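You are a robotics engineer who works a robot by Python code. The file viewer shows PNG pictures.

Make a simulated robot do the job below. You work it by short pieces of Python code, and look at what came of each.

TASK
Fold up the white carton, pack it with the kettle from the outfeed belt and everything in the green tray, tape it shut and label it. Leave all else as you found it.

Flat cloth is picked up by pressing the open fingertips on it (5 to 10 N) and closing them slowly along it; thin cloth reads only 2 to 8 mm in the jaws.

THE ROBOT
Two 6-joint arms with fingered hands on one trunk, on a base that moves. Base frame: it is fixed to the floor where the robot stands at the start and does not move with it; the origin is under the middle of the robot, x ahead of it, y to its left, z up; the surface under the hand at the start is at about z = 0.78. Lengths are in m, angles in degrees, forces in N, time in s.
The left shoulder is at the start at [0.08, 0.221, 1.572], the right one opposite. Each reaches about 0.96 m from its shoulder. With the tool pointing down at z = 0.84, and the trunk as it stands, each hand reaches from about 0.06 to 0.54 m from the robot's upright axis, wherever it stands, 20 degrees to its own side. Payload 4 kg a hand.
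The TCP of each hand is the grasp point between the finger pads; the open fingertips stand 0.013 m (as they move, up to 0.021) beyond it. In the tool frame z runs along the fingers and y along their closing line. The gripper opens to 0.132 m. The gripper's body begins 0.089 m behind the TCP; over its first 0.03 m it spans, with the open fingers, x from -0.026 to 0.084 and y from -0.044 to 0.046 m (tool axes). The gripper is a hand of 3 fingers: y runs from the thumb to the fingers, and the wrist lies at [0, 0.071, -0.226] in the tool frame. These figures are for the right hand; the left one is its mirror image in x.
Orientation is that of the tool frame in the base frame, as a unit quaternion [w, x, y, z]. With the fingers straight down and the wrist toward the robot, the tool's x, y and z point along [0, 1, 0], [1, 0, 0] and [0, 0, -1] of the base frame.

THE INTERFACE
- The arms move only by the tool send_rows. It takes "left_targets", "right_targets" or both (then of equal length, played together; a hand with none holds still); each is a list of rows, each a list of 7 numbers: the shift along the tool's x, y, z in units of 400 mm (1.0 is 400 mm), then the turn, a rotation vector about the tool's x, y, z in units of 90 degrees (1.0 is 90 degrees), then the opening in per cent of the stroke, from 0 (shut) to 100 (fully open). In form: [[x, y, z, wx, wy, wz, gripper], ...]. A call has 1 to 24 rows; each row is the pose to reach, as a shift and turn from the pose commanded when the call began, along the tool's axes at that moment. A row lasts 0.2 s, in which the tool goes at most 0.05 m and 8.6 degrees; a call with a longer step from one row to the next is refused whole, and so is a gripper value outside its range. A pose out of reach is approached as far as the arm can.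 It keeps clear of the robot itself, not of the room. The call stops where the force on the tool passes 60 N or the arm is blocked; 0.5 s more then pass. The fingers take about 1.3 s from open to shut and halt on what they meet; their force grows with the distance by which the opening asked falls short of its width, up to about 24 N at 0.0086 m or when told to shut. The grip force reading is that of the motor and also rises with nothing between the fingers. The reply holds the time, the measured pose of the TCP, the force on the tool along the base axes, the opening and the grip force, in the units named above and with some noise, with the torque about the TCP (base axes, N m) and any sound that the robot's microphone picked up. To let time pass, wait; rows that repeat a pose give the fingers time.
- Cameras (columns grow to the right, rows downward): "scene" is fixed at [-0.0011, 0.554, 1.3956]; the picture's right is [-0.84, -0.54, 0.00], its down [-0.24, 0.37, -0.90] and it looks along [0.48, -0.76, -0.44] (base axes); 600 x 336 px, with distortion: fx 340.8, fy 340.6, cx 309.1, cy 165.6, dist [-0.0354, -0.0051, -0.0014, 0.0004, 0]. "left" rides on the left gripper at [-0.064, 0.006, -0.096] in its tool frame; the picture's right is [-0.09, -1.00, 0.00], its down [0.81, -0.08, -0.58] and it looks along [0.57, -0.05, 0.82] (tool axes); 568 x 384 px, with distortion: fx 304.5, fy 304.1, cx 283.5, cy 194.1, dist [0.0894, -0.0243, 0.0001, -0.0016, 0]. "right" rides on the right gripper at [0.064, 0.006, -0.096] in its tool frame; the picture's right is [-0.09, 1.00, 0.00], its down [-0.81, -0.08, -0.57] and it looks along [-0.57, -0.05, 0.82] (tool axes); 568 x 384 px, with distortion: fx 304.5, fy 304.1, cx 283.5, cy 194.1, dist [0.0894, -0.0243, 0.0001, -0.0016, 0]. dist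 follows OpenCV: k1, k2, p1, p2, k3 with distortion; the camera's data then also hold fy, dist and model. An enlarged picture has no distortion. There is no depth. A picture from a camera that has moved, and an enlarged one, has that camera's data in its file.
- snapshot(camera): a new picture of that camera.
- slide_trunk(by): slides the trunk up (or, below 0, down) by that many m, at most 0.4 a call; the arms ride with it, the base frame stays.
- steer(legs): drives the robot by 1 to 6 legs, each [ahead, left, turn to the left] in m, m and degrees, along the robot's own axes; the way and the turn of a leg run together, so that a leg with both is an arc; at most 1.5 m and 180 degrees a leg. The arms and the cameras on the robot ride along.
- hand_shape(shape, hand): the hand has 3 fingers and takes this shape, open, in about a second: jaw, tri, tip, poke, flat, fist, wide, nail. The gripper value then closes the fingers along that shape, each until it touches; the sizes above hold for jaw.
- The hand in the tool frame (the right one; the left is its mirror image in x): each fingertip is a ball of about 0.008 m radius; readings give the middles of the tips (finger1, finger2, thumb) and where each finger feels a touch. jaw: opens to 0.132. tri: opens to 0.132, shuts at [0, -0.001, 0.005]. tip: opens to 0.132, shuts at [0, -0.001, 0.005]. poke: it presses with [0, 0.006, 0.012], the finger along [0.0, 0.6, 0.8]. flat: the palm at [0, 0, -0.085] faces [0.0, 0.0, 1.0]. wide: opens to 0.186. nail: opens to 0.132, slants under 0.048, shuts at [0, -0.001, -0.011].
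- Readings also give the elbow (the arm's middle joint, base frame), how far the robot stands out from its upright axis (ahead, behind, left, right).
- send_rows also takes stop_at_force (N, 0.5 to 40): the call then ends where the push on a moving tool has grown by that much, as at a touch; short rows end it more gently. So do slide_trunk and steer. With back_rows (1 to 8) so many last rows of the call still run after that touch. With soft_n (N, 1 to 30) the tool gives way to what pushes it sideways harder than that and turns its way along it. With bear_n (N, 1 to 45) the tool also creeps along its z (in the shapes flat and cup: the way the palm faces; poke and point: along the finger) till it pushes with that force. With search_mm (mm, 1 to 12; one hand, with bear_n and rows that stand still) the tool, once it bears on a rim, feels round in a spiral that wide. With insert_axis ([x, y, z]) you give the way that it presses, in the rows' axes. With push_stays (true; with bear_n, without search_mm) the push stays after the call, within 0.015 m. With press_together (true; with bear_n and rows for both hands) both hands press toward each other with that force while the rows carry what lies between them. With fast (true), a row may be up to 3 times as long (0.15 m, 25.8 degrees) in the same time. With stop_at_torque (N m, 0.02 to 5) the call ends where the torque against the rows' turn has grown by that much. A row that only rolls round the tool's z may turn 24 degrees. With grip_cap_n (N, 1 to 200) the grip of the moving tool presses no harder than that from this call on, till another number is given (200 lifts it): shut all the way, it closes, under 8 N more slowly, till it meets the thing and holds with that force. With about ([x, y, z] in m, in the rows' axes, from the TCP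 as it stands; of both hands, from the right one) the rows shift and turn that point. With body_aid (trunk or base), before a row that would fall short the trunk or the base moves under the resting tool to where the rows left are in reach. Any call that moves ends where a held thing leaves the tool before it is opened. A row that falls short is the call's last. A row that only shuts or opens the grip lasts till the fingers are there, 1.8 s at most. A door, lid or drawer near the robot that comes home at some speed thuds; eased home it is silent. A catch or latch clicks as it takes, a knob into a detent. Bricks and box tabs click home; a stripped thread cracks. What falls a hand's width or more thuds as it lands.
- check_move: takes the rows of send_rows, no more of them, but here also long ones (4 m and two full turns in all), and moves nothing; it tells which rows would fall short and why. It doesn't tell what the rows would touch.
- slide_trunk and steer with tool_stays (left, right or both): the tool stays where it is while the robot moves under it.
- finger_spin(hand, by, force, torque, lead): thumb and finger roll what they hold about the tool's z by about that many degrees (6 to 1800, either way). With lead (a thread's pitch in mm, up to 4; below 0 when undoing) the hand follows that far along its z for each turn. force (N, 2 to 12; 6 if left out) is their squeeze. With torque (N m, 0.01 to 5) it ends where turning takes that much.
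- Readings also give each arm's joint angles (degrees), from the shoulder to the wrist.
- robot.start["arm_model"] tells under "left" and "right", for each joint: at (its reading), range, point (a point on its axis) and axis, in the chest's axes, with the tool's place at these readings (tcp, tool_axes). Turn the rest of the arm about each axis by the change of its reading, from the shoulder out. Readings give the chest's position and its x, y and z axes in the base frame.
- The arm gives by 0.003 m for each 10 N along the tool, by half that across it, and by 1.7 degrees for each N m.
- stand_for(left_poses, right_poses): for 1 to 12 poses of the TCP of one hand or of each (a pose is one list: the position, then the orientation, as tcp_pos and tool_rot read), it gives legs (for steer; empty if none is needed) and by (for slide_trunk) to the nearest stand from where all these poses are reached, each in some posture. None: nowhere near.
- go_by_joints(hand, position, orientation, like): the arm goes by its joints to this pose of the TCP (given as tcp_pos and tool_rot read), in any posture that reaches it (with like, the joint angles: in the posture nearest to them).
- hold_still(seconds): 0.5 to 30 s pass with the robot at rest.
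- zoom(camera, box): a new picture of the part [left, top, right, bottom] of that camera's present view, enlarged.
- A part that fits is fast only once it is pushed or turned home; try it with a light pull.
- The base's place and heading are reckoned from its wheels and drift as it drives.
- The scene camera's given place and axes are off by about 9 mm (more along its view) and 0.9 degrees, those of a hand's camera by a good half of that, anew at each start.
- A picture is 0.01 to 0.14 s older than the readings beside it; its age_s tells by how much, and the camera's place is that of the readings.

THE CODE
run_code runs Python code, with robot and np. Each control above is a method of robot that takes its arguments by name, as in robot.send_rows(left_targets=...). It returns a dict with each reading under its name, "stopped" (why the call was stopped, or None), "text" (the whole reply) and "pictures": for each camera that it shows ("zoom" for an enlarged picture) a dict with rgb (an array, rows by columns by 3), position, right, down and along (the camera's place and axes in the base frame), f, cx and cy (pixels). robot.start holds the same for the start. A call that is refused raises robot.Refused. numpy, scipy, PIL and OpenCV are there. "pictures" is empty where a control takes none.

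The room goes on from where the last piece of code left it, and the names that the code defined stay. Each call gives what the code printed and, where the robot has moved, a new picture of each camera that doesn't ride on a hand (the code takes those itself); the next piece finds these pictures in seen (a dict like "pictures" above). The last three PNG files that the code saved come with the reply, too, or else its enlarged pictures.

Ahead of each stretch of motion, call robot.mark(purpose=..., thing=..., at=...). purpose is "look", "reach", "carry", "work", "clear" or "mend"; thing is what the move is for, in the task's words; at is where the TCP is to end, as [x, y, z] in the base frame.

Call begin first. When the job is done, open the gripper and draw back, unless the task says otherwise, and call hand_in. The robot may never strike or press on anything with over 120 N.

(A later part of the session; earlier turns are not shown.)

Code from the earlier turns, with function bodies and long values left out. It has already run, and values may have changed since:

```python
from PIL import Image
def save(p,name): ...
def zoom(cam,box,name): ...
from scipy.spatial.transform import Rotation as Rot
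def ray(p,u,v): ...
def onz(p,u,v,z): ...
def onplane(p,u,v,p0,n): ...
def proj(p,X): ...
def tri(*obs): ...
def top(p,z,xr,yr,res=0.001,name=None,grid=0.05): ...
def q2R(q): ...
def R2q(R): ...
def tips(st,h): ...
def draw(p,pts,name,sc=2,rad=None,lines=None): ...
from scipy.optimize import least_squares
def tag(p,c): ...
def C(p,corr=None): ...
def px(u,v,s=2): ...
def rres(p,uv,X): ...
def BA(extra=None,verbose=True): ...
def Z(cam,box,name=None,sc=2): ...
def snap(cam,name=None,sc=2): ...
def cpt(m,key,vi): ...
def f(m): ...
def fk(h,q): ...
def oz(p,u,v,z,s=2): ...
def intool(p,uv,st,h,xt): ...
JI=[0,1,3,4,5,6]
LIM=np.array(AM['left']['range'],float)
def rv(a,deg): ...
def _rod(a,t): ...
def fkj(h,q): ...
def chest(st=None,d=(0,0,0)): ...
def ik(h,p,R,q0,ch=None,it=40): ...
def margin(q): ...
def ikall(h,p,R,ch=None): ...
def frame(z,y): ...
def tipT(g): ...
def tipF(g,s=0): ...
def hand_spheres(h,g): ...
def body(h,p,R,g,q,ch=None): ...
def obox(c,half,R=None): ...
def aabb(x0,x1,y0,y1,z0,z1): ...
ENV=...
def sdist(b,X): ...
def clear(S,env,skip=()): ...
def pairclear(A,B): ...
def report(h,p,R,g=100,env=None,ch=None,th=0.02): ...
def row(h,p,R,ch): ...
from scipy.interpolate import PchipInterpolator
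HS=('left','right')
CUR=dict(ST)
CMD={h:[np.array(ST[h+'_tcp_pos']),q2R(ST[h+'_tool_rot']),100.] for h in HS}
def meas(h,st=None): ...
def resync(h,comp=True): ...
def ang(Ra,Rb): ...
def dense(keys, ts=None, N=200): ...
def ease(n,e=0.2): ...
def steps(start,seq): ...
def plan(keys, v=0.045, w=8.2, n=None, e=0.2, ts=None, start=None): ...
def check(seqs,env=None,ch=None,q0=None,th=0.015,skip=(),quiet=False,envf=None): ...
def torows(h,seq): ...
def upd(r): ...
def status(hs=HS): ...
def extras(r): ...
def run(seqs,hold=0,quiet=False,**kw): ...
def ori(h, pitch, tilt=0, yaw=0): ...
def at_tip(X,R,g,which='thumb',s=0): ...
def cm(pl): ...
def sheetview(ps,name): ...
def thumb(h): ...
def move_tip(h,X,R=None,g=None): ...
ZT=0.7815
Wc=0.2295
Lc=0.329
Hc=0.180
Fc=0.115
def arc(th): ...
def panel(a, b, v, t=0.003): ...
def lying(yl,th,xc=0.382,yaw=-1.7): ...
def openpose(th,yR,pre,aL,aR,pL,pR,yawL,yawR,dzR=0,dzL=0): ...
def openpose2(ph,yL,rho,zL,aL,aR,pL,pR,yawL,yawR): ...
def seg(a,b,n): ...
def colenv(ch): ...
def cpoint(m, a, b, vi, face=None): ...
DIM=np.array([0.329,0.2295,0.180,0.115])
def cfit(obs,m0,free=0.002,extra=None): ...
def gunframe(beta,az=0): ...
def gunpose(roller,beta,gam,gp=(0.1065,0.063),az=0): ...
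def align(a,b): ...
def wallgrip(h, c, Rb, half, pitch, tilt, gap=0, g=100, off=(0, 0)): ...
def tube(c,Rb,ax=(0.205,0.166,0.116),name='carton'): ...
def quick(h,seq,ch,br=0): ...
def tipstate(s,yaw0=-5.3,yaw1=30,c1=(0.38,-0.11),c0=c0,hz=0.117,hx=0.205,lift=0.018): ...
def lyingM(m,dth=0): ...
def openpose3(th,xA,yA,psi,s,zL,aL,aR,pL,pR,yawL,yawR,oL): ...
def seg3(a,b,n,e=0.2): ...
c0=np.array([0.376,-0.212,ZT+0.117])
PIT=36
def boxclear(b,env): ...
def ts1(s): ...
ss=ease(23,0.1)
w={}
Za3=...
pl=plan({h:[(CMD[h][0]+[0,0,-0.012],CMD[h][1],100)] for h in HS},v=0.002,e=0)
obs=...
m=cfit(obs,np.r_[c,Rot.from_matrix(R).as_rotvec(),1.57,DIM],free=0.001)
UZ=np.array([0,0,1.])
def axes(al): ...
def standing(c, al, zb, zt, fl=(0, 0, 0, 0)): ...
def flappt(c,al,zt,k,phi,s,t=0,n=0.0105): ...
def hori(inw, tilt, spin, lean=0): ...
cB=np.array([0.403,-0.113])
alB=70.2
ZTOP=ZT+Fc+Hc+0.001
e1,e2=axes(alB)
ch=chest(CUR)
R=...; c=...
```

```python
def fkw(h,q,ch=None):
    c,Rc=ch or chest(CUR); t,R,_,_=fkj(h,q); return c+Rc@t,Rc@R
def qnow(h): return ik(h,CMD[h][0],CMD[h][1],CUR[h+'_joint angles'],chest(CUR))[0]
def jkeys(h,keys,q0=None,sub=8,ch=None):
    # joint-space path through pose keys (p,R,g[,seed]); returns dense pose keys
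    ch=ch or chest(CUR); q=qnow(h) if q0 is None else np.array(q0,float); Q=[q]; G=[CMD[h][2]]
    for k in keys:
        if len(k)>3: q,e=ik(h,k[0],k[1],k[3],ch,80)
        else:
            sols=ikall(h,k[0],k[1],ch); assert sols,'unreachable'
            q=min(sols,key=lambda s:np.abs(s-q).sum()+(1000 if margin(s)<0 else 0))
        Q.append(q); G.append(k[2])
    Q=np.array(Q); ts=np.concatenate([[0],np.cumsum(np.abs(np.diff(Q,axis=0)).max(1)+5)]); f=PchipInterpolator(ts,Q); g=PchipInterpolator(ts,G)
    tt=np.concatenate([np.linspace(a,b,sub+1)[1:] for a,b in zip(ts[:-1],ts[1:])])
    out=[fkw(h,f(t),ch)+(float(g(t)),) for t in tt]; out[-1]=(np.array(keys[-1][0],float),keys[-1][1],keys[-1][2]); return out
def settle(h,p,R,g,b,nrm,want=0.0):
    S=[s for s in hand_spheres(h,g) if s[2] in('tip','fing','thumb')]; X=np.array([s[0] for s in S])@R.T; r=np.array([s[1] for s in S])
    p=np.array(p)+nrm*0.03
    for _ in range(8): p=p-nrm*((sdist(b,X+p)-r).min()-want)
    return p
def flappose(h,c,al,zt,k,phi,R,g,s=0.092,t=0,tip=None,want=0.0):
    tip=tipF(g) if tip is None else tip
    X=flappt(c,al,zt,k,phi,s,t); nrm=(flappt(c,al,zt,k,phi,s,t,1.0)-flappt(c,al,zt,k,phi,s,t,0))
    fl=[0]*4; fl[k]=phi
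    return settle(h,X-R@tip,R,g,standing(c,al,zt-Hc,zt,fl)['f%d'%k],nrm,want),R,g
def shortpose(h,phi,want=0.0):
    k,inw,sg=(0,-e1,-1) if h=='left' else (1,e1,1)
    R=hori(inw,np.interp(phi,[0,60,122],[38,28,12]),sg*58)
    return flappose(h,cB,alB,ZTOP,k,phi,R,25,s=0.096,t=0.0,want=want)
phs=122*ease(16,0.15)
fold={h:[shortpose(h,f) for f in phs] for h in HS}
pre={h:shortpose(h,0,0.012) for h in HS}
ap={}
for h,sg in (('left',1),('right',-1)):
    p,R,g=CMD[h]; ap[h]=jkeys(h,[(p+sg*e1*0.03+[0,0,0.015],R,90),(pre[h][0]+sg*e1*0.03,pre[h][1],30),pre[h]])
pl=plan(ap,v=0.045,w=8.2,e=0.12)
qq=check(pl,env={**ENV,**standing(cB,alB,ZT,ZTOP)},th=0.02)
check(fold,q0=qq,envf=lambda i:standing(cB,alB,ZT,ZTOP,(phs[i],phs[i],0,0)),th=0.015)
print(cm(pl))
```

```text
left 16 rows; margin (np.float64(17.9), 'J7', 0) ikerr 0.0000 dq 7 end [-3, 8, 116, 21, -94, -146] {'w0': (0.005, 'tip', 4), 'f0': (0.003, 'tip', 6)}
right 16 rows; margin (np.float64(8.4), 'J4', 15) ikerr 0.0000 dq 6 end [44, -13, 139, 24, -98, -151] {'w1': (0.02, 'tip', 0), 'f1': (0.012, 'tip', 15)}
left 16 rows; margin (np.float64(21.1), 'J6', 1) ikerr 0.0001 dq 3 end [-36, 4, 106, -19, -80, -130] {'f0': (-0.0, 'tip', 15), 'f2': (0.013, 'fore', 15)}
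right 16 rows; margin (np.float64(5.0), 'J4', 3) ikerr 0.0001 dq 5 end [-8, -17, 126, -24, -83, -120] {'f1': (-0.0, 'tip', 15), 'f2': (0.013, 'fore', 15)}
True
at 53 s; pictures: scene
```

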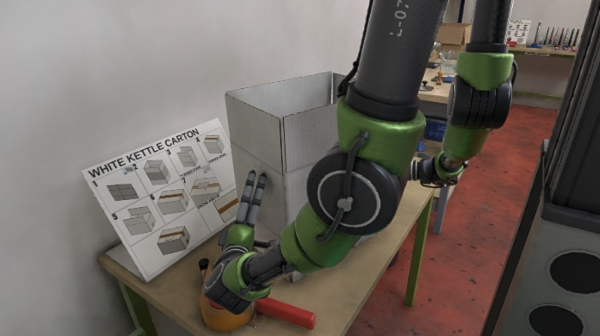

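```python
for h,sg in (('left',1),('right',-1)):
    p,R,g=CMD[h]; so=0.05 if h=='left' else 0.03
    ap[h]=jkeys(h,[(p+sg*e1*0.036+[0,0,0.015],R,90),(pre[h][0]+sg*e1*so-[0,0,0.01],pre[h][1],30),pre[h]])
pl=plan(ap,v=0.045,w=8.2,e=0.12)
qq=check(pl,env={**ENV,**standing(cB,alB,ZT,ZTOP)},th=0.02)
if cm(pl):
    robot.mark(purpose='reach',thing='short bottom flaps of the white carton',at=[float(x) for x in pl['right'][-1][0]])
    r=run(pl,hold=1)
    Za3=Z('scene',[185,50,405,290],'a.png');R3=snap('right'); L3=snap('left'); Image.fromarray(np.hstack([L3['rgb'],R3['rgb']])).save('c.png')
```

```text
left 16 rows; margin (np.float64(17.6), 'J7', 0) ikerr 0.0000 dq 7 end [-3, 8, 116, 21, -94, -146] {'w0': (0.011, 'tip', 5), 'f0': (0.011, 'tip', 5)}
right 16 rows; margin (np.float64(8.4), 'J4', 15) ikerr 0.0000 dq 6 end [44, -13, 139, 24, -98, -151] {'f1': (0.012, 'tip', 15)}
t 57.0
l tcp [0.4943 0.0738 1.1702] err [ 1.5 -1.2  0.8] 0.2 deg F [0.1, 0.8, 0.6] T [-0.02, 0.01, -0.01] w 0.0335 gf 0.1 q [-4, 8, 117, 21, -95, -146]
r tcp [ 0.3514 -0.3143  1.1691] err [-0.9  0.8 -0.3] 0.2 deg F [0.1, 0.6, 0.9] T [-0.01, -0.01, 0.03] w 0.0339 gf 0.1 q [45, -13, 140, 25, -99, -152]
at 57 s; pictures: scene, a.png, c.png
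```

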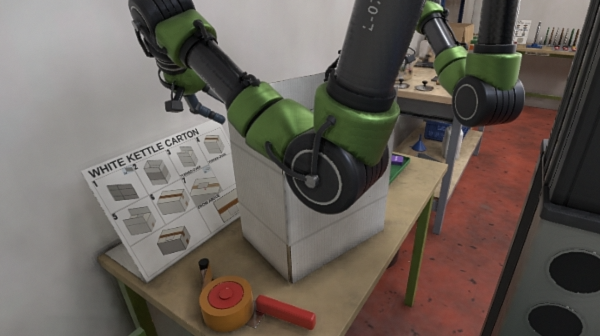

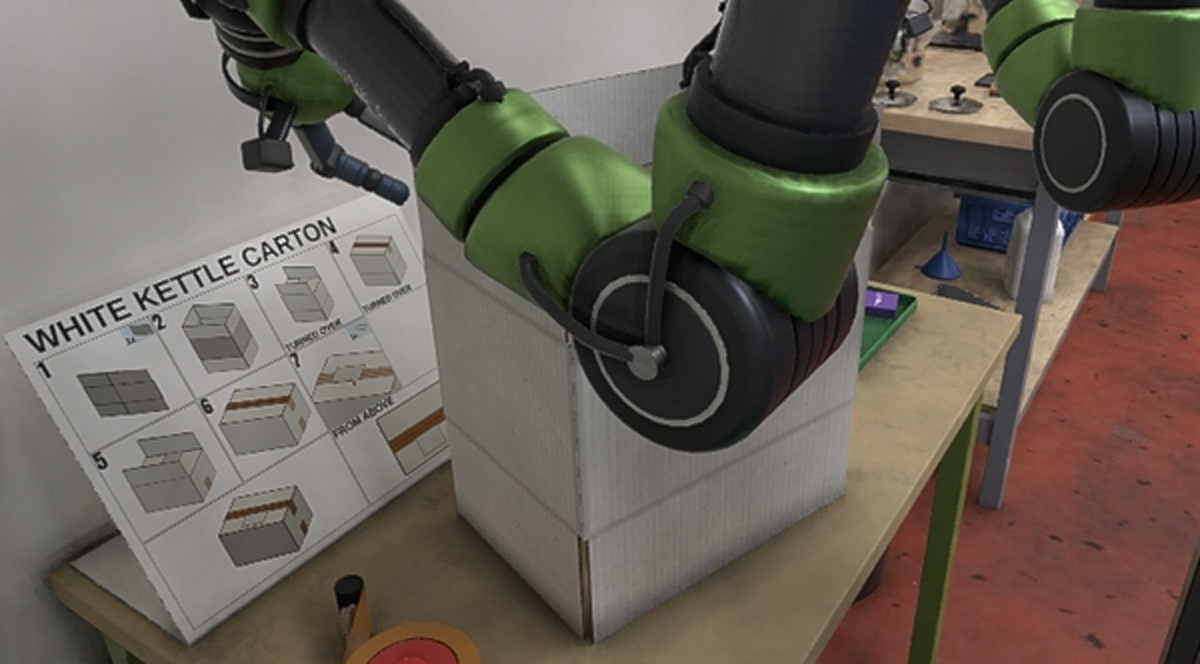

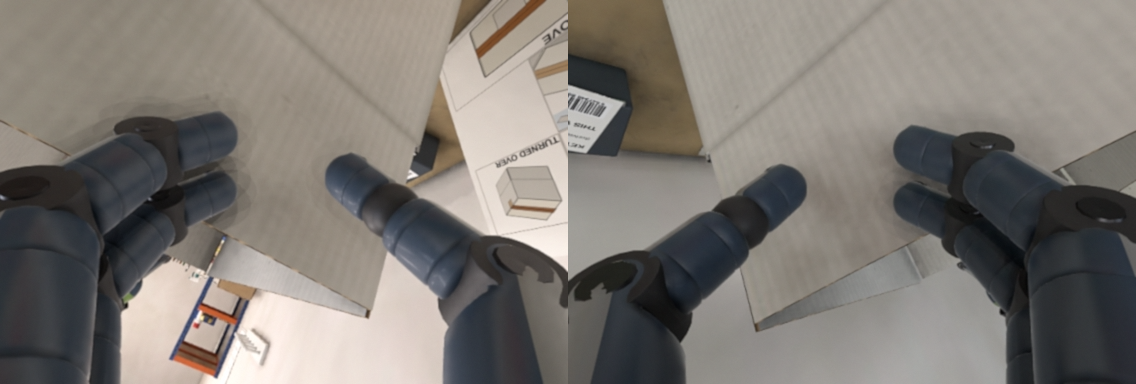

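```python
phs=60*ease(9,0.2)
fold={h:[shortpose(h,0,0.003)]+[shortpose(h,f) for f in phs] for h in HS}
robot.mark(purpose='work',thing='short bottom flaps of the white carton',at=[float(x) for x in shortpose('right',122)[0]])
r=run(fold,hold=2)
R3=snap('right'); L3=snap('left'); Image.fromarray(np.hstack([L3['rgb'],R3['rgb']])).save('c.png')
```

```text
>> left_mean force: [1.19, 2.1, 1.64]
  >> left_touch: [-, [0.0165, 0.0274, 0.0147], -]
  >> right_mean force: [-0.47, -2.16, 2.06]
  >> right_touch: [-, [-0.0159, 0.0264, 0.0147], -]
t 60.0
l tcp [ 0.4555 -0.0265  1.1317] err [-1.  -0.6 -0.7] 0.4 deg F [0.8, 2.5, 1.5] T [-0.02, 0.04, -0.02] w 0.0349 gf 0.0 q [-24, 4, 117, 1, -88, -135]
r tcp [ 0.3881 -0.214   1.1315] err [-0.5  0.2 -0.9] 0.2 deg F [-1.0, -1.9, 2.0] T [0.07, 0.0, 0.02] w 0.0339 gf 0.0 q [10, -18, 140, -2, -88, -131]
at 60 s; pictures: scene, c.png
```

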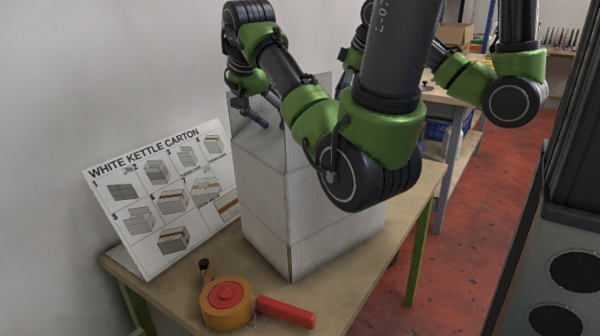

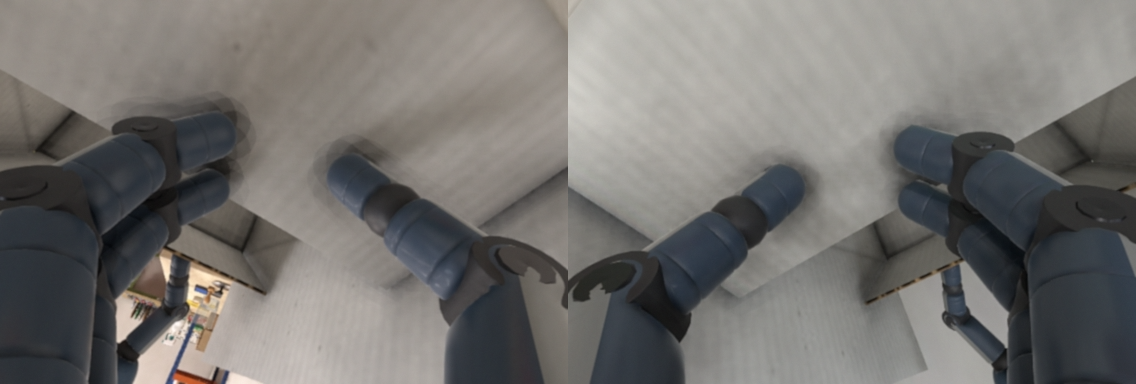

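```python
phs=60+44*ease(7,0.2)
fold={h:[shortpose(h,f) for f in phs] for h in HS}
r=run(fold,hold=3)
fold={h:[shortpose(h,f) for f in (100,94,88,86)] for h in HS}
r=run(fold,hold=3)
R3=snap('right'); L3=snap('left'); Image.fromarray(np.hstack([L3['rgb'],R3['rgb']])).save('c.png')
print(tips(CUR,'left'),tips(CUR,'right'))
```

```text
>> left_mean force: [-0.01, 0.17, 3.2]
  >> left_touch: [-, -, [-0.0051, -0.0268, 0.0143]]
  >> right_mean force: [-0.36, -0.34, 3.28]
  >> right_touch: [-, -, [0.005, -0.0278, 0.0135]]
t 62.2
l tcp [ 0.4502 -0.0468  1.0786] err [ 0.6 -1.9  1.8] 0.4 deg F [0.1, -1.3, 2.2] T [0.02, -0.1, -0.04] w 0.0333 gf 0.2 q [-34, 4, 110, -14, -83, -131]
r tcp [ 0.3951 -0.1961  1.0781] err [-0.4 -0.9  1.3] 0.3 deg F [0.1, -0.2, 3.5] T [-0.07, -0.04, -0.02] w 0.033 gf 0.1 q [-4, -18, 132, -19, -85, -122]
  >> left_mean force: [-0.2, -0.42, 1.33]
  >> left_touch: [-, -, [-0.0046, -0.0275, 0.014]]
  >> right_mean force: [-0.53, 0.52, 1.65]
  >> right_touch: [-, -, [0.0051, -0.0284, 0.0151]]
t 63.7
l tcp [ 0.4504 -0.0432  1.101 ] err [-0.5 -2.   0.5] 0.6 deg F [0.1, 0.2, 1.2] T [-0.02, -0.04, -0.01] w 0.0338 gf 0.0 q [-31, 4, 113, -8, -85, -132]
r tcp [ 0.3937 -0.1998  1.1012] err [-0.5 -0.9  0.7] 0.2 deg F [-0.2, 0.5, 1.5] T [-0.02, -0.02, -0.02] w 0.0324 gf 0.0 q [1, -18, 135, -12, -86, -125]
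[[ 0.4227 -0.0379  1.0972]
 [ 0.4287 -0.0603  1.1048]
 [ 0.4745 -0.0397  1.0926]] [[ 0.3699 -0.1865  1.0975]
 [ 0.3877 -0.172   1.1045]
 [ 0.4097 -0.2175  1.0926]]
at 64 s; pictures: scene, c.png
```

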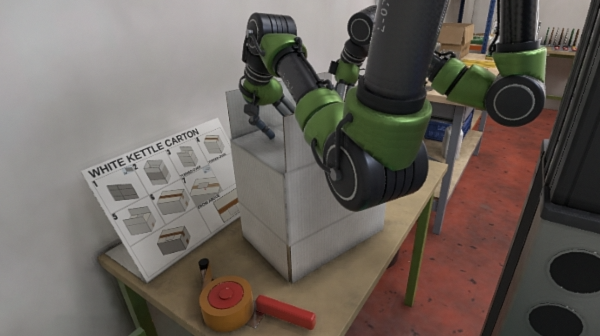

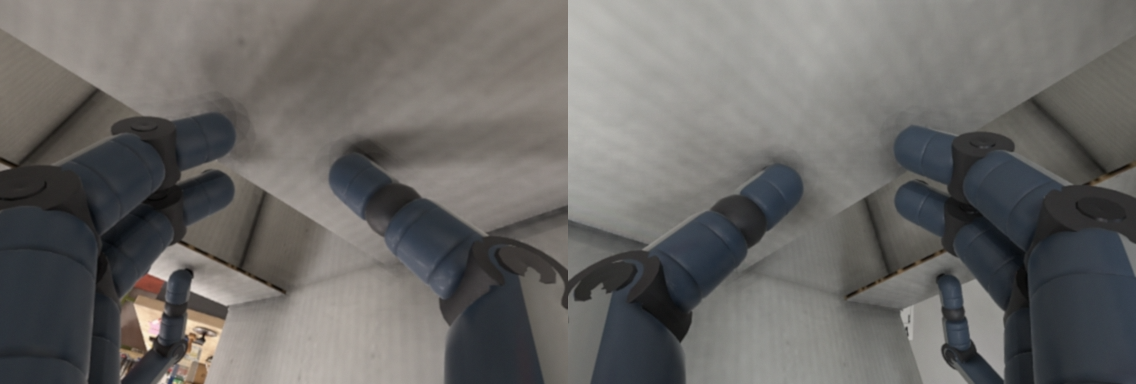

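```python
phs=86+40*ease(6,0.2)
fold={h:[shortpose(h,f) for f in phs] for h in HS}
check(fold,envf=lambda i:standing(cB,alB,ZT,ZTOP,(phs[i],phs[i],0,0)),th=0.015)
r=run(fold,hold=2)
fold={h:[shortpose(h,f) for f in (120,108,96,86,78)] for h in HS}
r=run(fold,hold=2)
R3=snap('right'); L3=snap('left'); Image.fromarray(np.hstack([L3['rgb'],R3['rgb']])).save('c.png')
Za3=Z('scene',[205,80,355,200],'a.png')
```

```text
left 6 rows; margin (np.float64(30.7), 'J6', 0) ikerr 0.0001 dq 2 end [-36, 3, 105, -19, -79, -130] {'f0': (-0.0, 'tip', 5), 'f2': (0.009, 'fore', 5)}
right 6 rows; margin (np.float64(13.6), 'J4', 0) ikerr 0.0001 dq 3 end [-7, -18, 126, -24, -82, -120] {'f1': (-0.0, 'tip', 5), 'f2': (0.009, 'fore', 5)}
  >> left_mean force: [-0.16, -0.85, 4.11]
  >> left_touch: [-, -, [-0.0049, -0.0273, 0.0143]]
  >> right_mean force: [0.12, 0.45, 3.82]
  >> right_touch: [-, -, [0.0047, -0.0263, 0.0138]]
t 65.9
l tcp [ 0.4509 -0.0416  1.0482] err [-0.  -0.4  1.9] 0.6 deg F [0.1, -1.5, 4.4] T [0.01, -0.07, -0.03] w 0.0339 gf 0.1 q [-36, 3, 106, -19, -80, -130]
r tcp [ 0.3932 -0.1977  1.0474] err [-1.   1.2  1.1] 0.1 deg F [0.4, 1.4, 2.0] T [-0.03, -0.03, 0.03] w 0.0336 gf 0.1 q [-8, -18, 127, -24, -83, -120]
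  >> left_mean force: [-0.15, 0.34, 0.28]
  >> right_mean force: [0.47, 0.19, 0.26]
t 67.4
l tcp [ 0.4513 -0.0374  1.1114] err [-0.8  0.4  1.1] 0.3 deg F [0.5, 0.0, -0.3] T [0.0, -0.02, 0.03] w 0.0331 gf 0.0 q [-29, 4, 115, -6, -86, -133]
r tcp [ 0.3916 -0.2019  1.1095] err [-1.4  0.3 -0.8] 0.2 deg F [0.2, -0.3, -0.4] T [-0.04, 0.01, -0.04] w 0.0324 gf 0.0 q [3, -19, 137, -10, -86, -126]
at 67 s; pictures: scene, c.png, a.png
```

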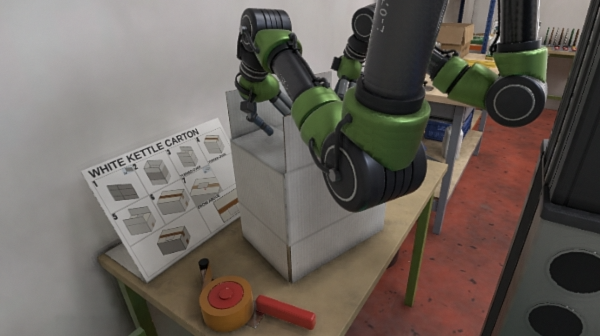

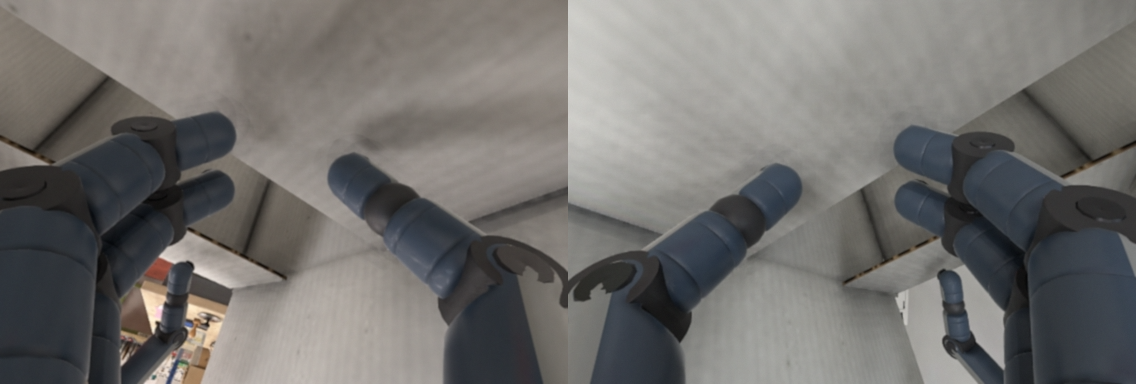

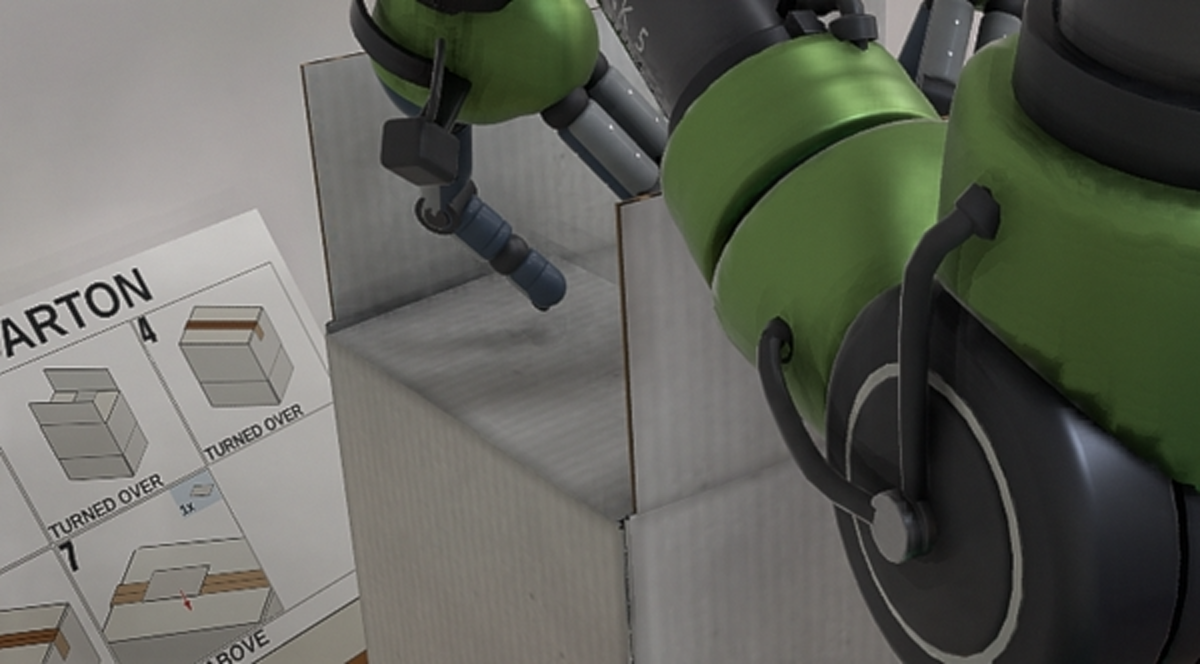

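```python
RR_=0.013
def tapepath(c,al,top_):
    e1,e2=axes(al); C3=np.array([c[0],c[1],top_]); hl=0.1665
    ks=[(-hl-RR_,-0.06,85),(-hl-RR_,-0.03,85),(-hl-RR_,0,84),(-hl,RR_,82),(-0.11,RR_,80),(-0.055,RR_,80),(0,RR_,80),(0.055,RR_,78),(0.11,RR_,72),(hl,RR_,60),(hl+RR_,0,48),(hl+RR_,-0.03,40),(hl+RR_,-0.06,38),(hl+RR_,-0.06,55),(hl+RR_,-0.06,72)]
    return [(C3+e1*t+UZ*z,b) for t,z,b in ks]
def quick2(h,seq,ch,br=0):
    s=ikall(h,*seq[0][:2],ch)
    if not s: return None
    q=s[br]; Q=[]; c=ch[0]; cb=aabb(c[0]-0.3,c[0]-0.075,c[1]-0.095,c[1]+0.095,0,1.7); col=9
    for p,R,g in seq:
        q,e=ik(h,p,R,q,ch,30)
        if e>0.002: return None
        Q.append(q.copy()); col=min(col,sdist(cb,fkj(h,q)[2][3]+c)-0.06)
    Q=np.array(Q); return dict(m=int(min(min(min(q[i]-LIM[i,0],LIM[i,1]-q[i]) for i in JI if i!=3) for q in Q)),j4=(int(Q[:,3].min()),int(Q[:,3].max())),j6=int(abs(Q[:,5]).min()),dq=int(abs(np.diff(Q,axis=0)).max()),col=round(float(col),2),q0=Q[0][JI].round().astype(int).tolist())
ch=chest(CUR)
for al in (-10,0,12,25):
  for c in ((0.40,-0.06),(0.43,-0.06),(0.40,-0.13),(0.43,-0.13)):
    o=[quick2('left',[gunpose(X,b,gam,gp,al)+(0,) for X,b in tapepath(c,al,ZTOP+0.005)],ch) for gam,gp in ((90,(0.19,0.037)),(40,(0.1065,0.063)))]
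    print(al,c,o[0],'\n            roll',o[1])
```

```text
-10 (0.4, -0.06) {'m': -7, 'j4': (16, 143), 'j6': 53, 'dq': 43, 'col': 0.09, 'q0': [-7, -46, 131, 89, -53, -179]} 
            roll {'m': 19, 'j4': (33, 138), 'j6': 66, 'dq': 28, 'col': 0.09, 'q0': [-7, -45, 126, 59, -66, -128]}
-10 (0.43, -0.06) None 
            roll None
-10 (0.4, -0.13) None 
            roll {'m': 24, 'j4': (17, 136), 'j6': 40, 'dq': 38, 'col': 0.12, 'q0': [-41, -40, 125, 46, -41, -99]}
-10 (0.43, -0.13) None 
            roll None
0 (0.4, -0.06) {'m': -72, 'j4': (48, 144), 'j6': 3, 'dq': 53, 'col': 0.1, 'q0': [-46, -49, 132, 134, -5, 139]} 
            roll {'m': 15, 'j4': (53, 140), 'j6': 25, 'dq': 19, 'col': 0.1, 'q0': [-48, -48, 127, 33, -25, -82]}
0 (0.43, -0.06) {'m': -7, 'j4': (31, 143), 'j6': 16, 'dq': 32, 'col': 0.1, 'q0': [-34, -45, 131, 92, -16, -179]} 
            roll {'m': 19, 'j4': (40, 138), 'j6': 35, 'dq': 24, 'col': 0.1, 'q0': [-35, -45, 126, 46, -36, -99]}
0 (0.4, -0.13) {'m': 26, 'j4': (43, 141), 'j6': 17, 'dq': 43, 'col': 0.12, 'q0': [-67, -39, 129, -79, -17, -7]} 
            roll {'m': 26, 'j4': (49, 136), 'j6': 27, 'dq': 20, 'col': 0.12, 'q0': [-69, -39, 124, -8, -28, -33]}
0 (0.43, -0.13) {'m': 29, 'j4': (19, 139), 'j6': 7, 'dq': 40, 'col': 0.12, 'q0': [-57, -37, 128, -54, -8, -32]} 
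            roll {'m': 29, 'j4': (33, 135), 'j6': 29, 'dq': 27, 'col': 0.12, 'q0': [-58, -36, 123, 12, -29, -56]}
12 (0.4, -0.06) {'m': 22, 'j4': (67, 143), 'j6': 21, 'dq': 47, 'col': 0.11, 'q0': [-84, -42, 130, -87, -46, 3]} 
            roll {'m': 20, 'j4': (70, 138), 'j6': 40, 'dq': 40, 'col': 0.11, 'q0': [-86, -41, 125, -47, -41, 16]}
12 (0.43, -0.06) {'m': 24, 'j4': (58, 142), 'j6': 22, 'dq': 54, 'col': 0.11, 'q0': [-70, -41, 130, -86, -32, 1]} 
            roll {'m': 24, 'j4': (62, 137), 'j6': 31, 'dq': 31, 'col': 0.11, 'q0': [-72, -40, 125, -33, -32, -3]}
12 (0.4, -0.13) {'m': 20, 'j4': (66, 137), 'j6': 28, 'dq': 25, 'col': 0.13, 'q0': [-87, -31, 125, -82, -49, -5]} 
            roll {'m': 19, 'j4': (69, 133), 'j6': 45, 'dq': 22, 'col': 0.12, 'q0': [-88, -30, 120, -43, -46, 11]}
12 (0.43, -0.13) {'m': 29, 'j4': (56, 136), 'j6': 28, 'dq': 26, 'col': 0.13, 'q0': [-77, -30, 125, -79, -40, -8]} 
            roll {'m': 28, 'j4': (60, 132), 'j6': 40, 'dq': 21, 'col': 0.13, 'q0': [-78, -30, 120, -35, -40, 0]}
25 (0.4, -0.06) {'m': 11, 'j4': (84, 139), 'j6': 26, 'dq': 28, 'col': 0.11, 'q0': [-95, -30, 125, -85, -71, -3]} 
            roll {'m': 10, 'j4': (85, 135), 'j6': 46, 'dq': 22, 'col': 0.11, 'q0': [-96, -29, 119, -53, -63, 28]}
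25 (0.43, -0.06) {'m': 20, 'j4': (77, 138), 'j6': 27, 'dq': 27, 'col': 0.11, 'q0': [-86, -30, 125, -84, -62, -4]} 
            roll {'m': 19, 'j4': (79, 134), 'j6': 47, 'dq': 21, 'col': 0.11, 'q0': [-87, -29, 120, -50, -55, 22]}
25 (0.4, -0.13) {'m': 13, 'j4': (84, 133), 'j6': 27, 'dq': 23, 'col': 0.13, 'q0': [-94, -19, 117, -83, -70, -7]} 
            roll {'m': 12, 'j4': (85, 128), 'j6': 50, 'dq': 15, 'col': 0.13, 'q0': [-95, -18, 112, -51, -63, 24]}
25 (0.43, -0.13) {'m': 19, 'j4': (77, 131), 'j6': 27, 'dq': 21, 'col': 0.13, 'q0': [-87, -19, 117, -82, -63, -8]} 
            roll {'m': 19, 'j4': (78, 127), 'j6': 51, 'dq': 14, 'col': 0.13, 'q0': [-88, -18, 112, -48, -58, 19]}
at 67 s; pictures: none, as the robot has not moved
```

```python
def gunspheres(roller,beta,az):
    h_,n_=gunframe(beta,az); a_=np.cross(n_,h_); S=[]
    for s in (-0.012,0.012):
        S.append((roller+a_*s,0.014,'roller'))
        for t in np.linspace(0,2*np.pi,8,endpoint=False): S.append((roller+(0.1065+0.038*np.cos(t))*h_+(0.063+0.038*np.sin(t))*n_+a_*s*0.8,0.018,'roll'))
    for u in np.linspace(0.175,0.29,6): S.append((roller+u*h_+0.037*n_,0.018,'handle'))
    return S
def straddle(c,al,zt,t,spin,roll,g,off=0.0):
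    e1,e2=axes(al); y=rv(UZ,spin)@e2; R=rv(y,roll)@frame([0,0,-1],y)
    s=1 if (R@[1,0,0])[2]<0 else -1
    T,F=tipT(g),tipF(g,s); d=R@(F-T); R=align(d,d*np.array([1,1,0]))@R
    return np.array([c[0],c[1],zt+0.0095])+e1*t+e2*off-R@(T+F)/2,R,g
def scan(c,al,ch):
    LB=[]
    for X,b in tapepath(c,al,ZTOP+0.005)[:5:2]:
        p,R=gunpose(X,b,90,(0.19,0.037),al); q=ikall('left',p,R,ch)[0]; LB.append(body('left',p,R,15,q,ch)+gunspheres(X,b,al))
    out=[]
    for spin in (0,25,50,130,155,180,205,230):
        for roll in (-50,-30,-10,10,30,50):
            p,R,g=straddle(c,al,ZTOP+0.005,0.10,spin,roll,55); s=ikall('right',p,R,ch)
            if not s or margin(s[0])<5: continue
            S=body('right',p,R,g,s[0],ch); d=min(pairclear(S,B) for B in LB); top_=clear(S,{'t':obox([c[0],c[1],ZTOP-0.1],[0.166,0.116,0.105],rv(UZ,al))},('tip','fing','thumb'))['t'][0]
            out.append((round(float(d[0]),3),d[1],spin,roll,int(margin(s[0])),round(float(top_),3),s[0][JI].round().astype(int).tolist()))
    return sorted(out,reverse=True)
for c,al in (((0.41,-0.12),12),((0.43,-0.05),10),((0.43,-0.09),5)):
    print(c,al)
    for o in scan(c,al,chest(CUR))[:9]: print('  ',o)
```

```text
(0.41, -0.12) 12
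   (-0.028, 'fore/roll', 205, 50, 19, 0.046, [4, -8, 113, 56, -96, 39])
   (-0.03, 'fore/roll', 50, -50, 30, 0.014, [1, -11, 117, 18, -52, -135])
   (-0.037, 'elbow/roll', 130, -50, 13, 0.016, [3, 24, 73, 56, -102, 157])
   (-0.04, 'fore/roll', 180, 50, 26, 0.046, [-7, -16, 120, 43, -68, 61])
   (-0.049, 'fore/roll', 180, 30, 25, 0.073, [-8, -4, 118, 38, -89, 82])
   (-0.049, 'fore/roll', 50, -30, 28, 0.055, [-9, -5, 118, -3, -69, -131])
   (-0.049, 'fore/roll', 25, -50, 25, 0.014, [-13, -17, 121, -22, -53, -87])
   (-0.053, 'fore/roll', 0, -50, 28, 0.014, [-29, -14, 119, -48, -77, -52])
   (-0.053, 'elbow/roll', 205, 30, 6, 0.073, [-2, 2, 111, 47, -108, 61])
(0.43, -0.05) 10
   (0.034, 'fore/roll', 205, 50, 30, 0.046, [-8, -5, 110, 52, -85, 47])
   (0.027, 'fore/roll', 50, -50, 33, 0.014, [-12, -8, 113, 3, -50, -117])
   (0.013, 'elbow/roll', 130, -50, 11, 0.016, [-4, 27, 68, 56, -94, 160])
   (0.007, 'elbow/roll', 230, 50, 6, 0.046, [-2, 5, 99, 58, -109, 29])
   (0.006, 'elbow/handle', 155, -50, 9, 0.037, [-9, 40, 46, 53, -105, 141])
   (0.004, 'fore/roll', 180, 30, 32, 0.073, [-18, 1, 112, 33, -82, 91])
   (-0.002, 'fore/roll', 50, -30, 34, 0.055, [-19, 0, 113, -12, -71, -119])
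   (-0.002, 'elbow/roll', 205, 30, 15, 0.073, [-12, 5, 107, 45, -100, 68])
   (-0.004, 'elbow/roll', 130, -30, 14, 0.055, [-9, 20, 87, 42, -91, 158])
(0.43, -0.09) 5
   (0.028, 'fore/roll', 205, 50, 28, 0.046, [-1, -7, 113, 53, -86, 46])
   (0.022, 'fore/roll', 50, -50, 31, 0.014, [-6, -10, 116, 4, -50, -119])
   (0.007, 'elbow/roll', 130, -50, 11, 0.016, [2, 25, 72, 56, -95, 161])
   (0.001, 'fore/roll', 180, 30, 32, 0.073, [-12, -1, 115, 33, -83, 90])
   (0.001, 'elbow/handle', 155, -50, 7, 0.037, [-3, 37, 52, 53, -107, 143])
   (-0.004, 'fore/roll', 50, -30, 31, 0.055, [-14, -2, 115, -12, -71, -120])
   (-0.008, 'elbow/roll', 205, 30, 14, 0.073, [-6, 3, 110, 45, -101, 67])
   (-0.01, 'wrist/tip', 180, 50, 29, 0.046, [-14, -13, 118, 34, -60, 73])
   (-0.01, 'elbow/roll', 130, -30, 14, 0.055, [-3, 18, 90, 43, -93, 158])
at 67 s; pictures: none, as the robot has not moved
```

```python
for c,al in (((0.44,-0.02),12),((0.44,-0.04),6),((0.48,-0.02),12),((0.48,-0.05),12),((0.50,0.0),15)):
    print(c,al,quick2('left',[gunpose(X,b,90,(0.19,0.037),al)+(0,) for X,b in tapepath(c,al,ZTOP+0.005)],chest(CUR)))
    print('    roll',quick2('left',[gunpose(X,b,40,(0.1065,0.063),al)+(0,) for X,b in tapepath(c,al,ZTOP+0.005)],chest(CUR)))
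    for o in scan(c,al,chest(CUR))[:7]: print('      ',o)
```

```text
(0.44, -0.02) 12 {'m': 18, 'j4': (54, 144), 'j6': 14, 'dq': 57, 'col': 0.09, 'q0': [-56, -46, 132, -95, -18, 10]}
    roll {'m': 18, 'j4': (58, 139), 'j6': 23, 'dq': 24, 'col': 0.09, 'q0': [-58, -46, 126, -12, -23, -28]}
       (0.045, 'fore/roll', 205, 50, 31, 0.046, [-12, -2, 107, 51, -83, 48])
       (0.031, 'fore/roll', 50, -50, 36, 0.014, [-16, -5, 110, 1, -50, -114])
       (0.025, 'elbow/roll', 130, -50, 12, 0.016, [-8, 31, 63, 56, -91, 159])
       (0.021, 'elbow/roll', 230, 50, 8, 0.046, [-6, 8, 96, 58, -107, 29])
       (0.013, 'elbow/handle', 155, -50, 13, 0.037, [-12, 46, 35, 52, -101, 138])
       (0.008, 'fore/roll', 180, 30, 34, 0.073, [-22, 4, 109, 32, -81, 92])
       (0.008, 'elbow/roll', 205, 30, 16, 0.073, [-15, 8, 103, 44, -98, 68])
(0.44, -0.04) 6 {'m': -81, 'j4': (42, 143), 'j6': 1, 'dq': 78, 'col': 0.1, 'q0': [-43, -46, 131, 128, -2, 146]}
    roll {'m': 19, 'j4': (48, 139), 'j6': 26, 'dq': 20, 'col': 0.1, 'q0': [-44, -45, 126, 28, -26, -76]}
       (0.057, 'fore/roll', 205, 50, 34, 0.046, [-9, -5, 110, 50, -81, 50])
       (0.036, 'elbow/roll', 230, 50, 10, 0.046, [-3, 5, 99, 58, -105, 31])
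       (0.035, 'elbow/roll', 130, -50, 9, 0.016, [-4, 27, 68, 56, -91, 162])
       (0.033, 'wrist/roll', 50, -50, 34, 0.014, [-14, -7, 113, -3, -50, -110])
       (0.025, 'elbow/handle', 155, -50, 12, 0.037, [-8, 41, 45, 54, -102, 143])
       (0.024, 'elbow/roll', 205, 30, 18, 0.073, [-13, 6, 106, 43, -96, 71])
       (0.018, 'elbow/roll', 130, -30, 11, 0.055, [-9, 21, 86, 41, -89, 161])
(0.48, -0.02) 12 {'m': 23, 'j4': (34, 142), 'j6': 2, 'dq': 30, 'col': 0.1, 'q0': [-40, -42, 130, -44, -2, -43]}
    roll {'m': 23, 'j4': (42, 137), 'j6': 27, 'dq': 23, 'col': 0.1, 'q0': [-41, -41, 125, 21, -28, -67]}
       (0.04, 'fore/roll', 205, 50, 31, 0.046, [-11, 4, 101, 52, -84, 46])
       (0.031, 'elbow/handle', 130, -50, 18, 0.016, [-7, 39, 48, 56, -88, 154])
       (0.029, 'fore/roll', 50, -50, 42, 0.014, [-15, 1, 104, 3, -50, -117])
       (0.02, 'elbow/roll', 230, 50, 8, 0.046, [-6, 14, 88, 57, -106, 27])
       (0.006, 'elbow/roll', 130, -30, 17, 0.055, [-11, 30, 72, 42, -87, 155])
       (0.005, 'elbow/roll', 205, 30, 17, 0.073, [-14, 14, 96, 44, -98, 66])
       (0.004, 'fore/roll', 180, 30, 34, 0.073, [-20, 9, 102, 33, -81, 89])
(0.48, -0.05) 12 {'m': 27, 'j4': (35, 140), 'j6': 11, 'dq': 34, 'col': 0.11, 'q0': [-49, -38, 129, -71, -12, -15]}
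    roll {'m': 27, 'j4': (42, 136), 'j6': 27, 'dq': 22, 'col': 0.11, 'q0': [-50, -38, 124, 3, -28, -46]}
       (0.02, 'fore/roll', 205, 50, 28, 0.046, [-7, 3, 102, 53, -87, 44])
       (0.016, 'elbow/handle', 130, -50, 19, 0.016, [-4, 39, 49, 56, -91, 153])
       (0.012, 'fore/roll', 50, -50, 41, 0.014, [-10, 0, 105, 7, -50, -122])
       (-0.002, 'elbow/roll', 230, 50, 5, 0.046, [-2, 14, 88, 58, -109, 25])
       (-0.009, 'fore/roll', 180, 30, 31, 0.073, [-16, 8, 104, 35, -83, 87])
       (-0.01, 'wrist/tip', 180, 50, 38, 0.046, [-17, -3, 108, 37, -63, 69])
       (-0.01, 'elbow/roll', 130, -30, 19, 0.055, [-8, 29, 73, 43, -89, 153])
(0.5, 0.0) 15 {'m': 24, 'j4': (28, 141), 'j6': 2, 'dq': 34, 'col': 0.09, 'q0': [-35, -41, 130, -1, -2, -85]}
    roll {'m': 24, 'j4': (38, 137), 'j6': 28, 'dq': 25, 'col': 0.09, 'q0': [-36, -40, 125, 23, -29, -70]}
       (0.035, 'fore/roll', 205, 50, 31, 0.046, [-13, 8, 95, 52, -84, 45])
       (0.032, 'elbow/handle', 130, -50, 25, 0.016, [-9, 50, 28, 56, -84, 146])
       (0.024, 'fore/roll', 50, -50, 48, 0.014, [-16, 5, 99, 4, -49, -118])
       (0.02, 'elbow/roll', 230, 50, 9, 0.046, [-8, 19, 81, 57, -106, 25])
       (0.005, 'elbow/handle', 130, -30, 20, 0.055, [-14, 36, 62, 43, -85, 151])
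       (0.004, 'elbow/roll', 205, 30, 18, 0.073, [-16, 18, 90, 44, -97, 64])
       (-0.0, 'fore/roll', 180, 30, 34, 0.073, [-21, 14, 96, 34, -80, 87])
at 67 s; pictures: none, as the robot has not moved
```

```python
_HSP={}
def hsp(h,g):
    k=(h,round(g))
    if k not in _HSP:
        S=hand_spheres(h,g); _HSP[k]=(np.array([s[0] for s in S],float),np.array([s[1] for s in S]),np.array([s[2] for s in S]))
    return _HSP[k]
def fastbody(h,q,g,ch):
    c,Rc=ch; t,R,pts,axs=fkj(h,q); t=c+Rc@t; R=Rc@R; pts=pts@Rc.T+c; axs=axs@Rc.T; X,r,n=hsp(h,g)
    u=np.linspace(0,0.85,7)[:,None]; v=np.linspace(0.2,0.8,4)[:,None]
    A=np.vstack([t+X@R.T,pts[5]+0.022*axs[5],pts[5]-0.022*axs[5],pts[3]+0.03*axs[3],pts[3]-0.03*axs[3],pts[4]*(1-u)+pts[5]*u,(pts[3]+pts[4])/2,pts[1]*(1-v)+pts[3]*v])
    return t,R,A,np.r_[r,0.045,0.045,0.06,0.06,0.05,0.05,[0.043]*5,0.058,[0.06]*4],np.r_[n,['arm']*16]
def optimise(h,frames,qinit,qstart=None,qend=None,ch=None,wsm=0.02,lim=10):
    # frames: dicts with g, env (boxes), res(t,R) -> residuals, optional margins and extra spheres
    ch=ch or chest(CUR); N=len(frames); Wq=np.array([1.5,1.5,1.5,0.8,0.8,0.6])
    def full(x): q=np.zeros(7); q[JI]=x; return q
    def fr(i,x):
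        F=frames[i]; q=full(x); t,R,A,r,n=fastbody(h,q,F['g'],ch)
        mg=np.where(n=='tip',F.get('mtip',0.0),np.where((n=='fing')|(n=='thumb'),F.get('mf',0.002),np.where(n=='arm',F.get('marm',0.025),F.get('m',0.015))))
        if 'held' in F:
            Xh,rh=F['held']; A=np.vstack([A,t+Xh@R.T]); r=np.r_[r,rh]; mg=np.r_[mg,np.full(len(rh),F.get('mheld',0.015))]
        pen=np.zeros(len(r))
        for b in F['env'].values(): pen=np.maximum(pen,mg+r-sdist(b,A))
        if 'sph' in F:
            Y,ry=F['sph']; pen=np.maximum(pen,(0.035+r[:,None]+ry[None]-np.linalg.norm(A[:,None]-Y[None],axis=-1)).max(1))
        lo=LIM[JI,0]+lim; hi=LIM[JI,1]-lim; lo[2]=25; hi[2]=141
        return np.r_[F['res'](t,R),pen*400,np.maximum(0,lo-x),np.maximum(0,x-hi),max(0,18-abs(x[4]))*0.3]
    x0=np.array([np.array(q)[JI] for q in qinit]).ravel(); sz=[len(fr(i,x0[6*i:6*i+6])) for i in range(N)]
    def sm(X):
        Y=X
        if qstart is not None: Y=np.vstack([np.array(qstart)[JI],Y])
        if qend is not None: Y=np.vstack([Y,np.array(qend)[JI]])
        return (np.diff(Y,axis=0)*Wq*wsm).ravel()
    def f(x): X=x.reshape(N,6); return np.concatenate([fr(i,X[i]) for i in range(N)]+[sm(X)])
    def jac(x):
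        X=x.reshape(N,6); s0=sm(X); J=np.zeros((sum(sz)+len(s0),6*N)); o=0
        for i in range(N):
            r0=fr(i,X[i])
            for j in range(6):
                Y=X.copy(); Y[i,j]+=0.01; J[o:o+sz[i],6*i+j]=(fr(i,Y[i])-r0)/0.01; J[sum(sz):,6*i+j]=(sm(Y)-s0)/0.01
            o+=sz[i]
        return J
    s=least_squares(f,x0,jac,max_nfev=80,x_scale=10.); Q=[full(x) for x in s.x.reshape(N,6)]
    return Q,s.cost
def ooo(R,Rt,w=1.0): return w*np.degrees(Rot.from_matrix(Rt.T@R).as_rotvec())
cT=np.array([0.435,-0.045]); alT=7.0
def yawstate(s): return cB+(cT-cB)*s**1.5,alB+(alT-alB)*s
def yawpt(h,s,gap=0.0,z=1.03,t=0.125):
    c,al=yawstate(s); a,b=axes(al); m=1 if h=='left' else -1
    return np.r_[c,z]+m*(a*t+b*(Wc/2+0.0015+0.009+gap))
def longori(h,al,tilt,spin):
    a,b=axes(al); return hori(-b if h=='left' else b,tilt,(-1 if h=='left' else 1)*spin)
ch=chest(CUR); YQ={}
ENVS={k:ENV[k] for k in ('sheet','column','table')}
for h in HS:
    Rend=longori(h,alT,48,78); X=flappt(cT,alT,ZTOP,2 if h=='left' else 3,0,0.09,-0.03 if h=='left' else 0.08); qe=ikall(h,X,Rend,ch)[0]; print(h,'flap start',qe[JI].round())
    best=[]
    for tipn,tp in (('thumb',tipT(30)),('f+',tipF(30,1)),('f-',tipF(30,-1))):
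        ss=np.linspace(0,1,5); fr=[dict(g=30,env={**ENVS,**standing(*yawstate(s),ZT,ZTOP,(87,87,0,0))},res=(lambda t,R,s=s,tp=tp:(t+R@tp-yawpt(h,s))*1000),mtip=0.0008) for s in ss]
        qi=[ikall(h,yawpt(h,s),longori(h,alT+15,45,60),ch)[0] for s in ss]
        Q,cst=optimise(h,fr,qi,qnow(h),qe,wsm=0.03); best.append((cst,tipn,tp,Q)); print(h,tipn,round(cst,1),[q[JI].round().astype(int).tolist() for q in Q])
    YQ[h]=min(best,key=lambda b:b[0])
```

```text
left flap start [   1.  -21.  137.   26.  -71. -143.]
left thumb 26.4 [[-6, -22, 122, 19, -87, -102], [-2, -22, 120, 19, -76, -112], [2, -20, 116, 21, -68, -102], [3, -13, 109, 26, -58, -127], [2, -8, 102, 27, -50, -133]]
left f+ 3.1 [[-14, -17, 119, -2, -90, -108], [-10, -14, 117, -3, -82, -117], [-7, -11, 114, -4, -71, -123], [-5, -8, 109, -3, -59, -128], [-4, -5, 103, -2, -45, -131]]
left f- 32.7 [[-2, -39, 110, 64, -16, -152], [5, -26, 113, 34, -45, -133], [5, -17, 109, 33, -47, -147], [4, -9, 103, 38, -44, -162], [4, -1, 95, 39, -44, -162]]
right flap start [  14.    9.  108.   43.  -85. -163.]
right thumb 44.3 [[41, -6, 93, 78, -81, 119], [41, -5, 100, 62, -89, 141], [42, -10, 107, 62, -96, 125], [40, -16, 113, 62, -102, 107], [37, -24, 117, 64, -105, 89]]
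right f+ 88.5 [[35, 7, 81, 67, -77, 163], [25, 17, 73, 56, -105, 146], [30, 8, 84, 61, -105, 148], [39, -19, 112, 70, -83, 133], [46, -23, 103, 93, -98, 111]]
right f- 37.6 [[32, 6, 87, 71, -85, 126], [34, 1, 95, 58, -83, 146], [36, -6, 102, 54, -83, 154], [38, -14, 108, 61, -83, 146], [40, -24, 110, 81, -86, 117]]
at 67 s; pictures: none, as the robot has not moved
```

```python
h='right'; best=[]
qe=np.array([14,9,0,108,43,-85,-163.])
for tipn,tp in (('thumb',tipT(30)),('f+',tipF(30,1)),('f-',tipF(30,-1))):
  for seed in ([30,5,0,100,20,-80,-140],[20,10,0,90,-10,-70,-100]):
    ss=np.linspace(0,1,5); fr=[dict(g=30,env={**ENVS,**standing(*yawstate(s),ZT,ZTOP,(87,87,0,0))},res=(lambda t,R,s=s,tp=tp:(t+R@tp-yawpt(h,s))*1000),mtip=0.0008) for s in ss]
    Q,cst=optimise(h,fr,[np.array(seed,float)]*5,qnow(h),qe,wsm=0.03); best.append((cst,tipn,tp,Q)); print(h,tipn,round(cst,1),[q[JI].round().astype(int).tolist() for q in Q])
YQ[h]=min(best,key=lambda b:b[0])
```

```text
right thumb 82.2 [[36, -4, 100, 37, -84, -122], [42, -16, 109, 36, -79, -116], [33, -12, 115, 25, -90, -144], [44, -13, 105, 47, -96, -163], [33, -15, 109, 42, -100, -163]]
right thumb 44.2 [[32, -3, 101, 31, -85, -134], [42, -1, 92, 48, -92, -156], [49, 10, 47, 73, -105, -162], [50, -2, 69, 69, -105, -162], [37, -16, 107, 46, -98, -163]]
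right f+ 64.2 [[27, -17, 111, 9, -48, -109], [29, -3, 104, 14, -82, -134], [24, -9, 114, 9, -79, -147], [22, -7, 110, 20, -89, -162], [21, -7, 103, 31, -95, -162]]
right f+ 18.0 [[32, 6, 88, 17, -104, -89], [31, 6, 90, 12, -101, -116], [27, 5, 92, 14, -100, -141], [20, 3, 93, 22, -102, -162], [20, -3, 96, 33, -100, -161]]
right f- 52.5 [[26, -12, 110, 9, -60, -126], [23, 1, 103, 11, -84, -162], [24, -2, 105, 13, -90, -162], [23, -4, 105, 16, -96, -162], [19, -6, 103, 23, -98, -162]]
right f- 63.5 [[29, -11, 107, 29, -51, -161], [23, 1, 103, 12, -84, -162], [25, -1, 103, 14, -91, -162], [23, -3, 103, 17, -97, -162], [19, -6, 101, 23, -99, -162]]
at 67 s; pictures: none, as the robot has not moved
```

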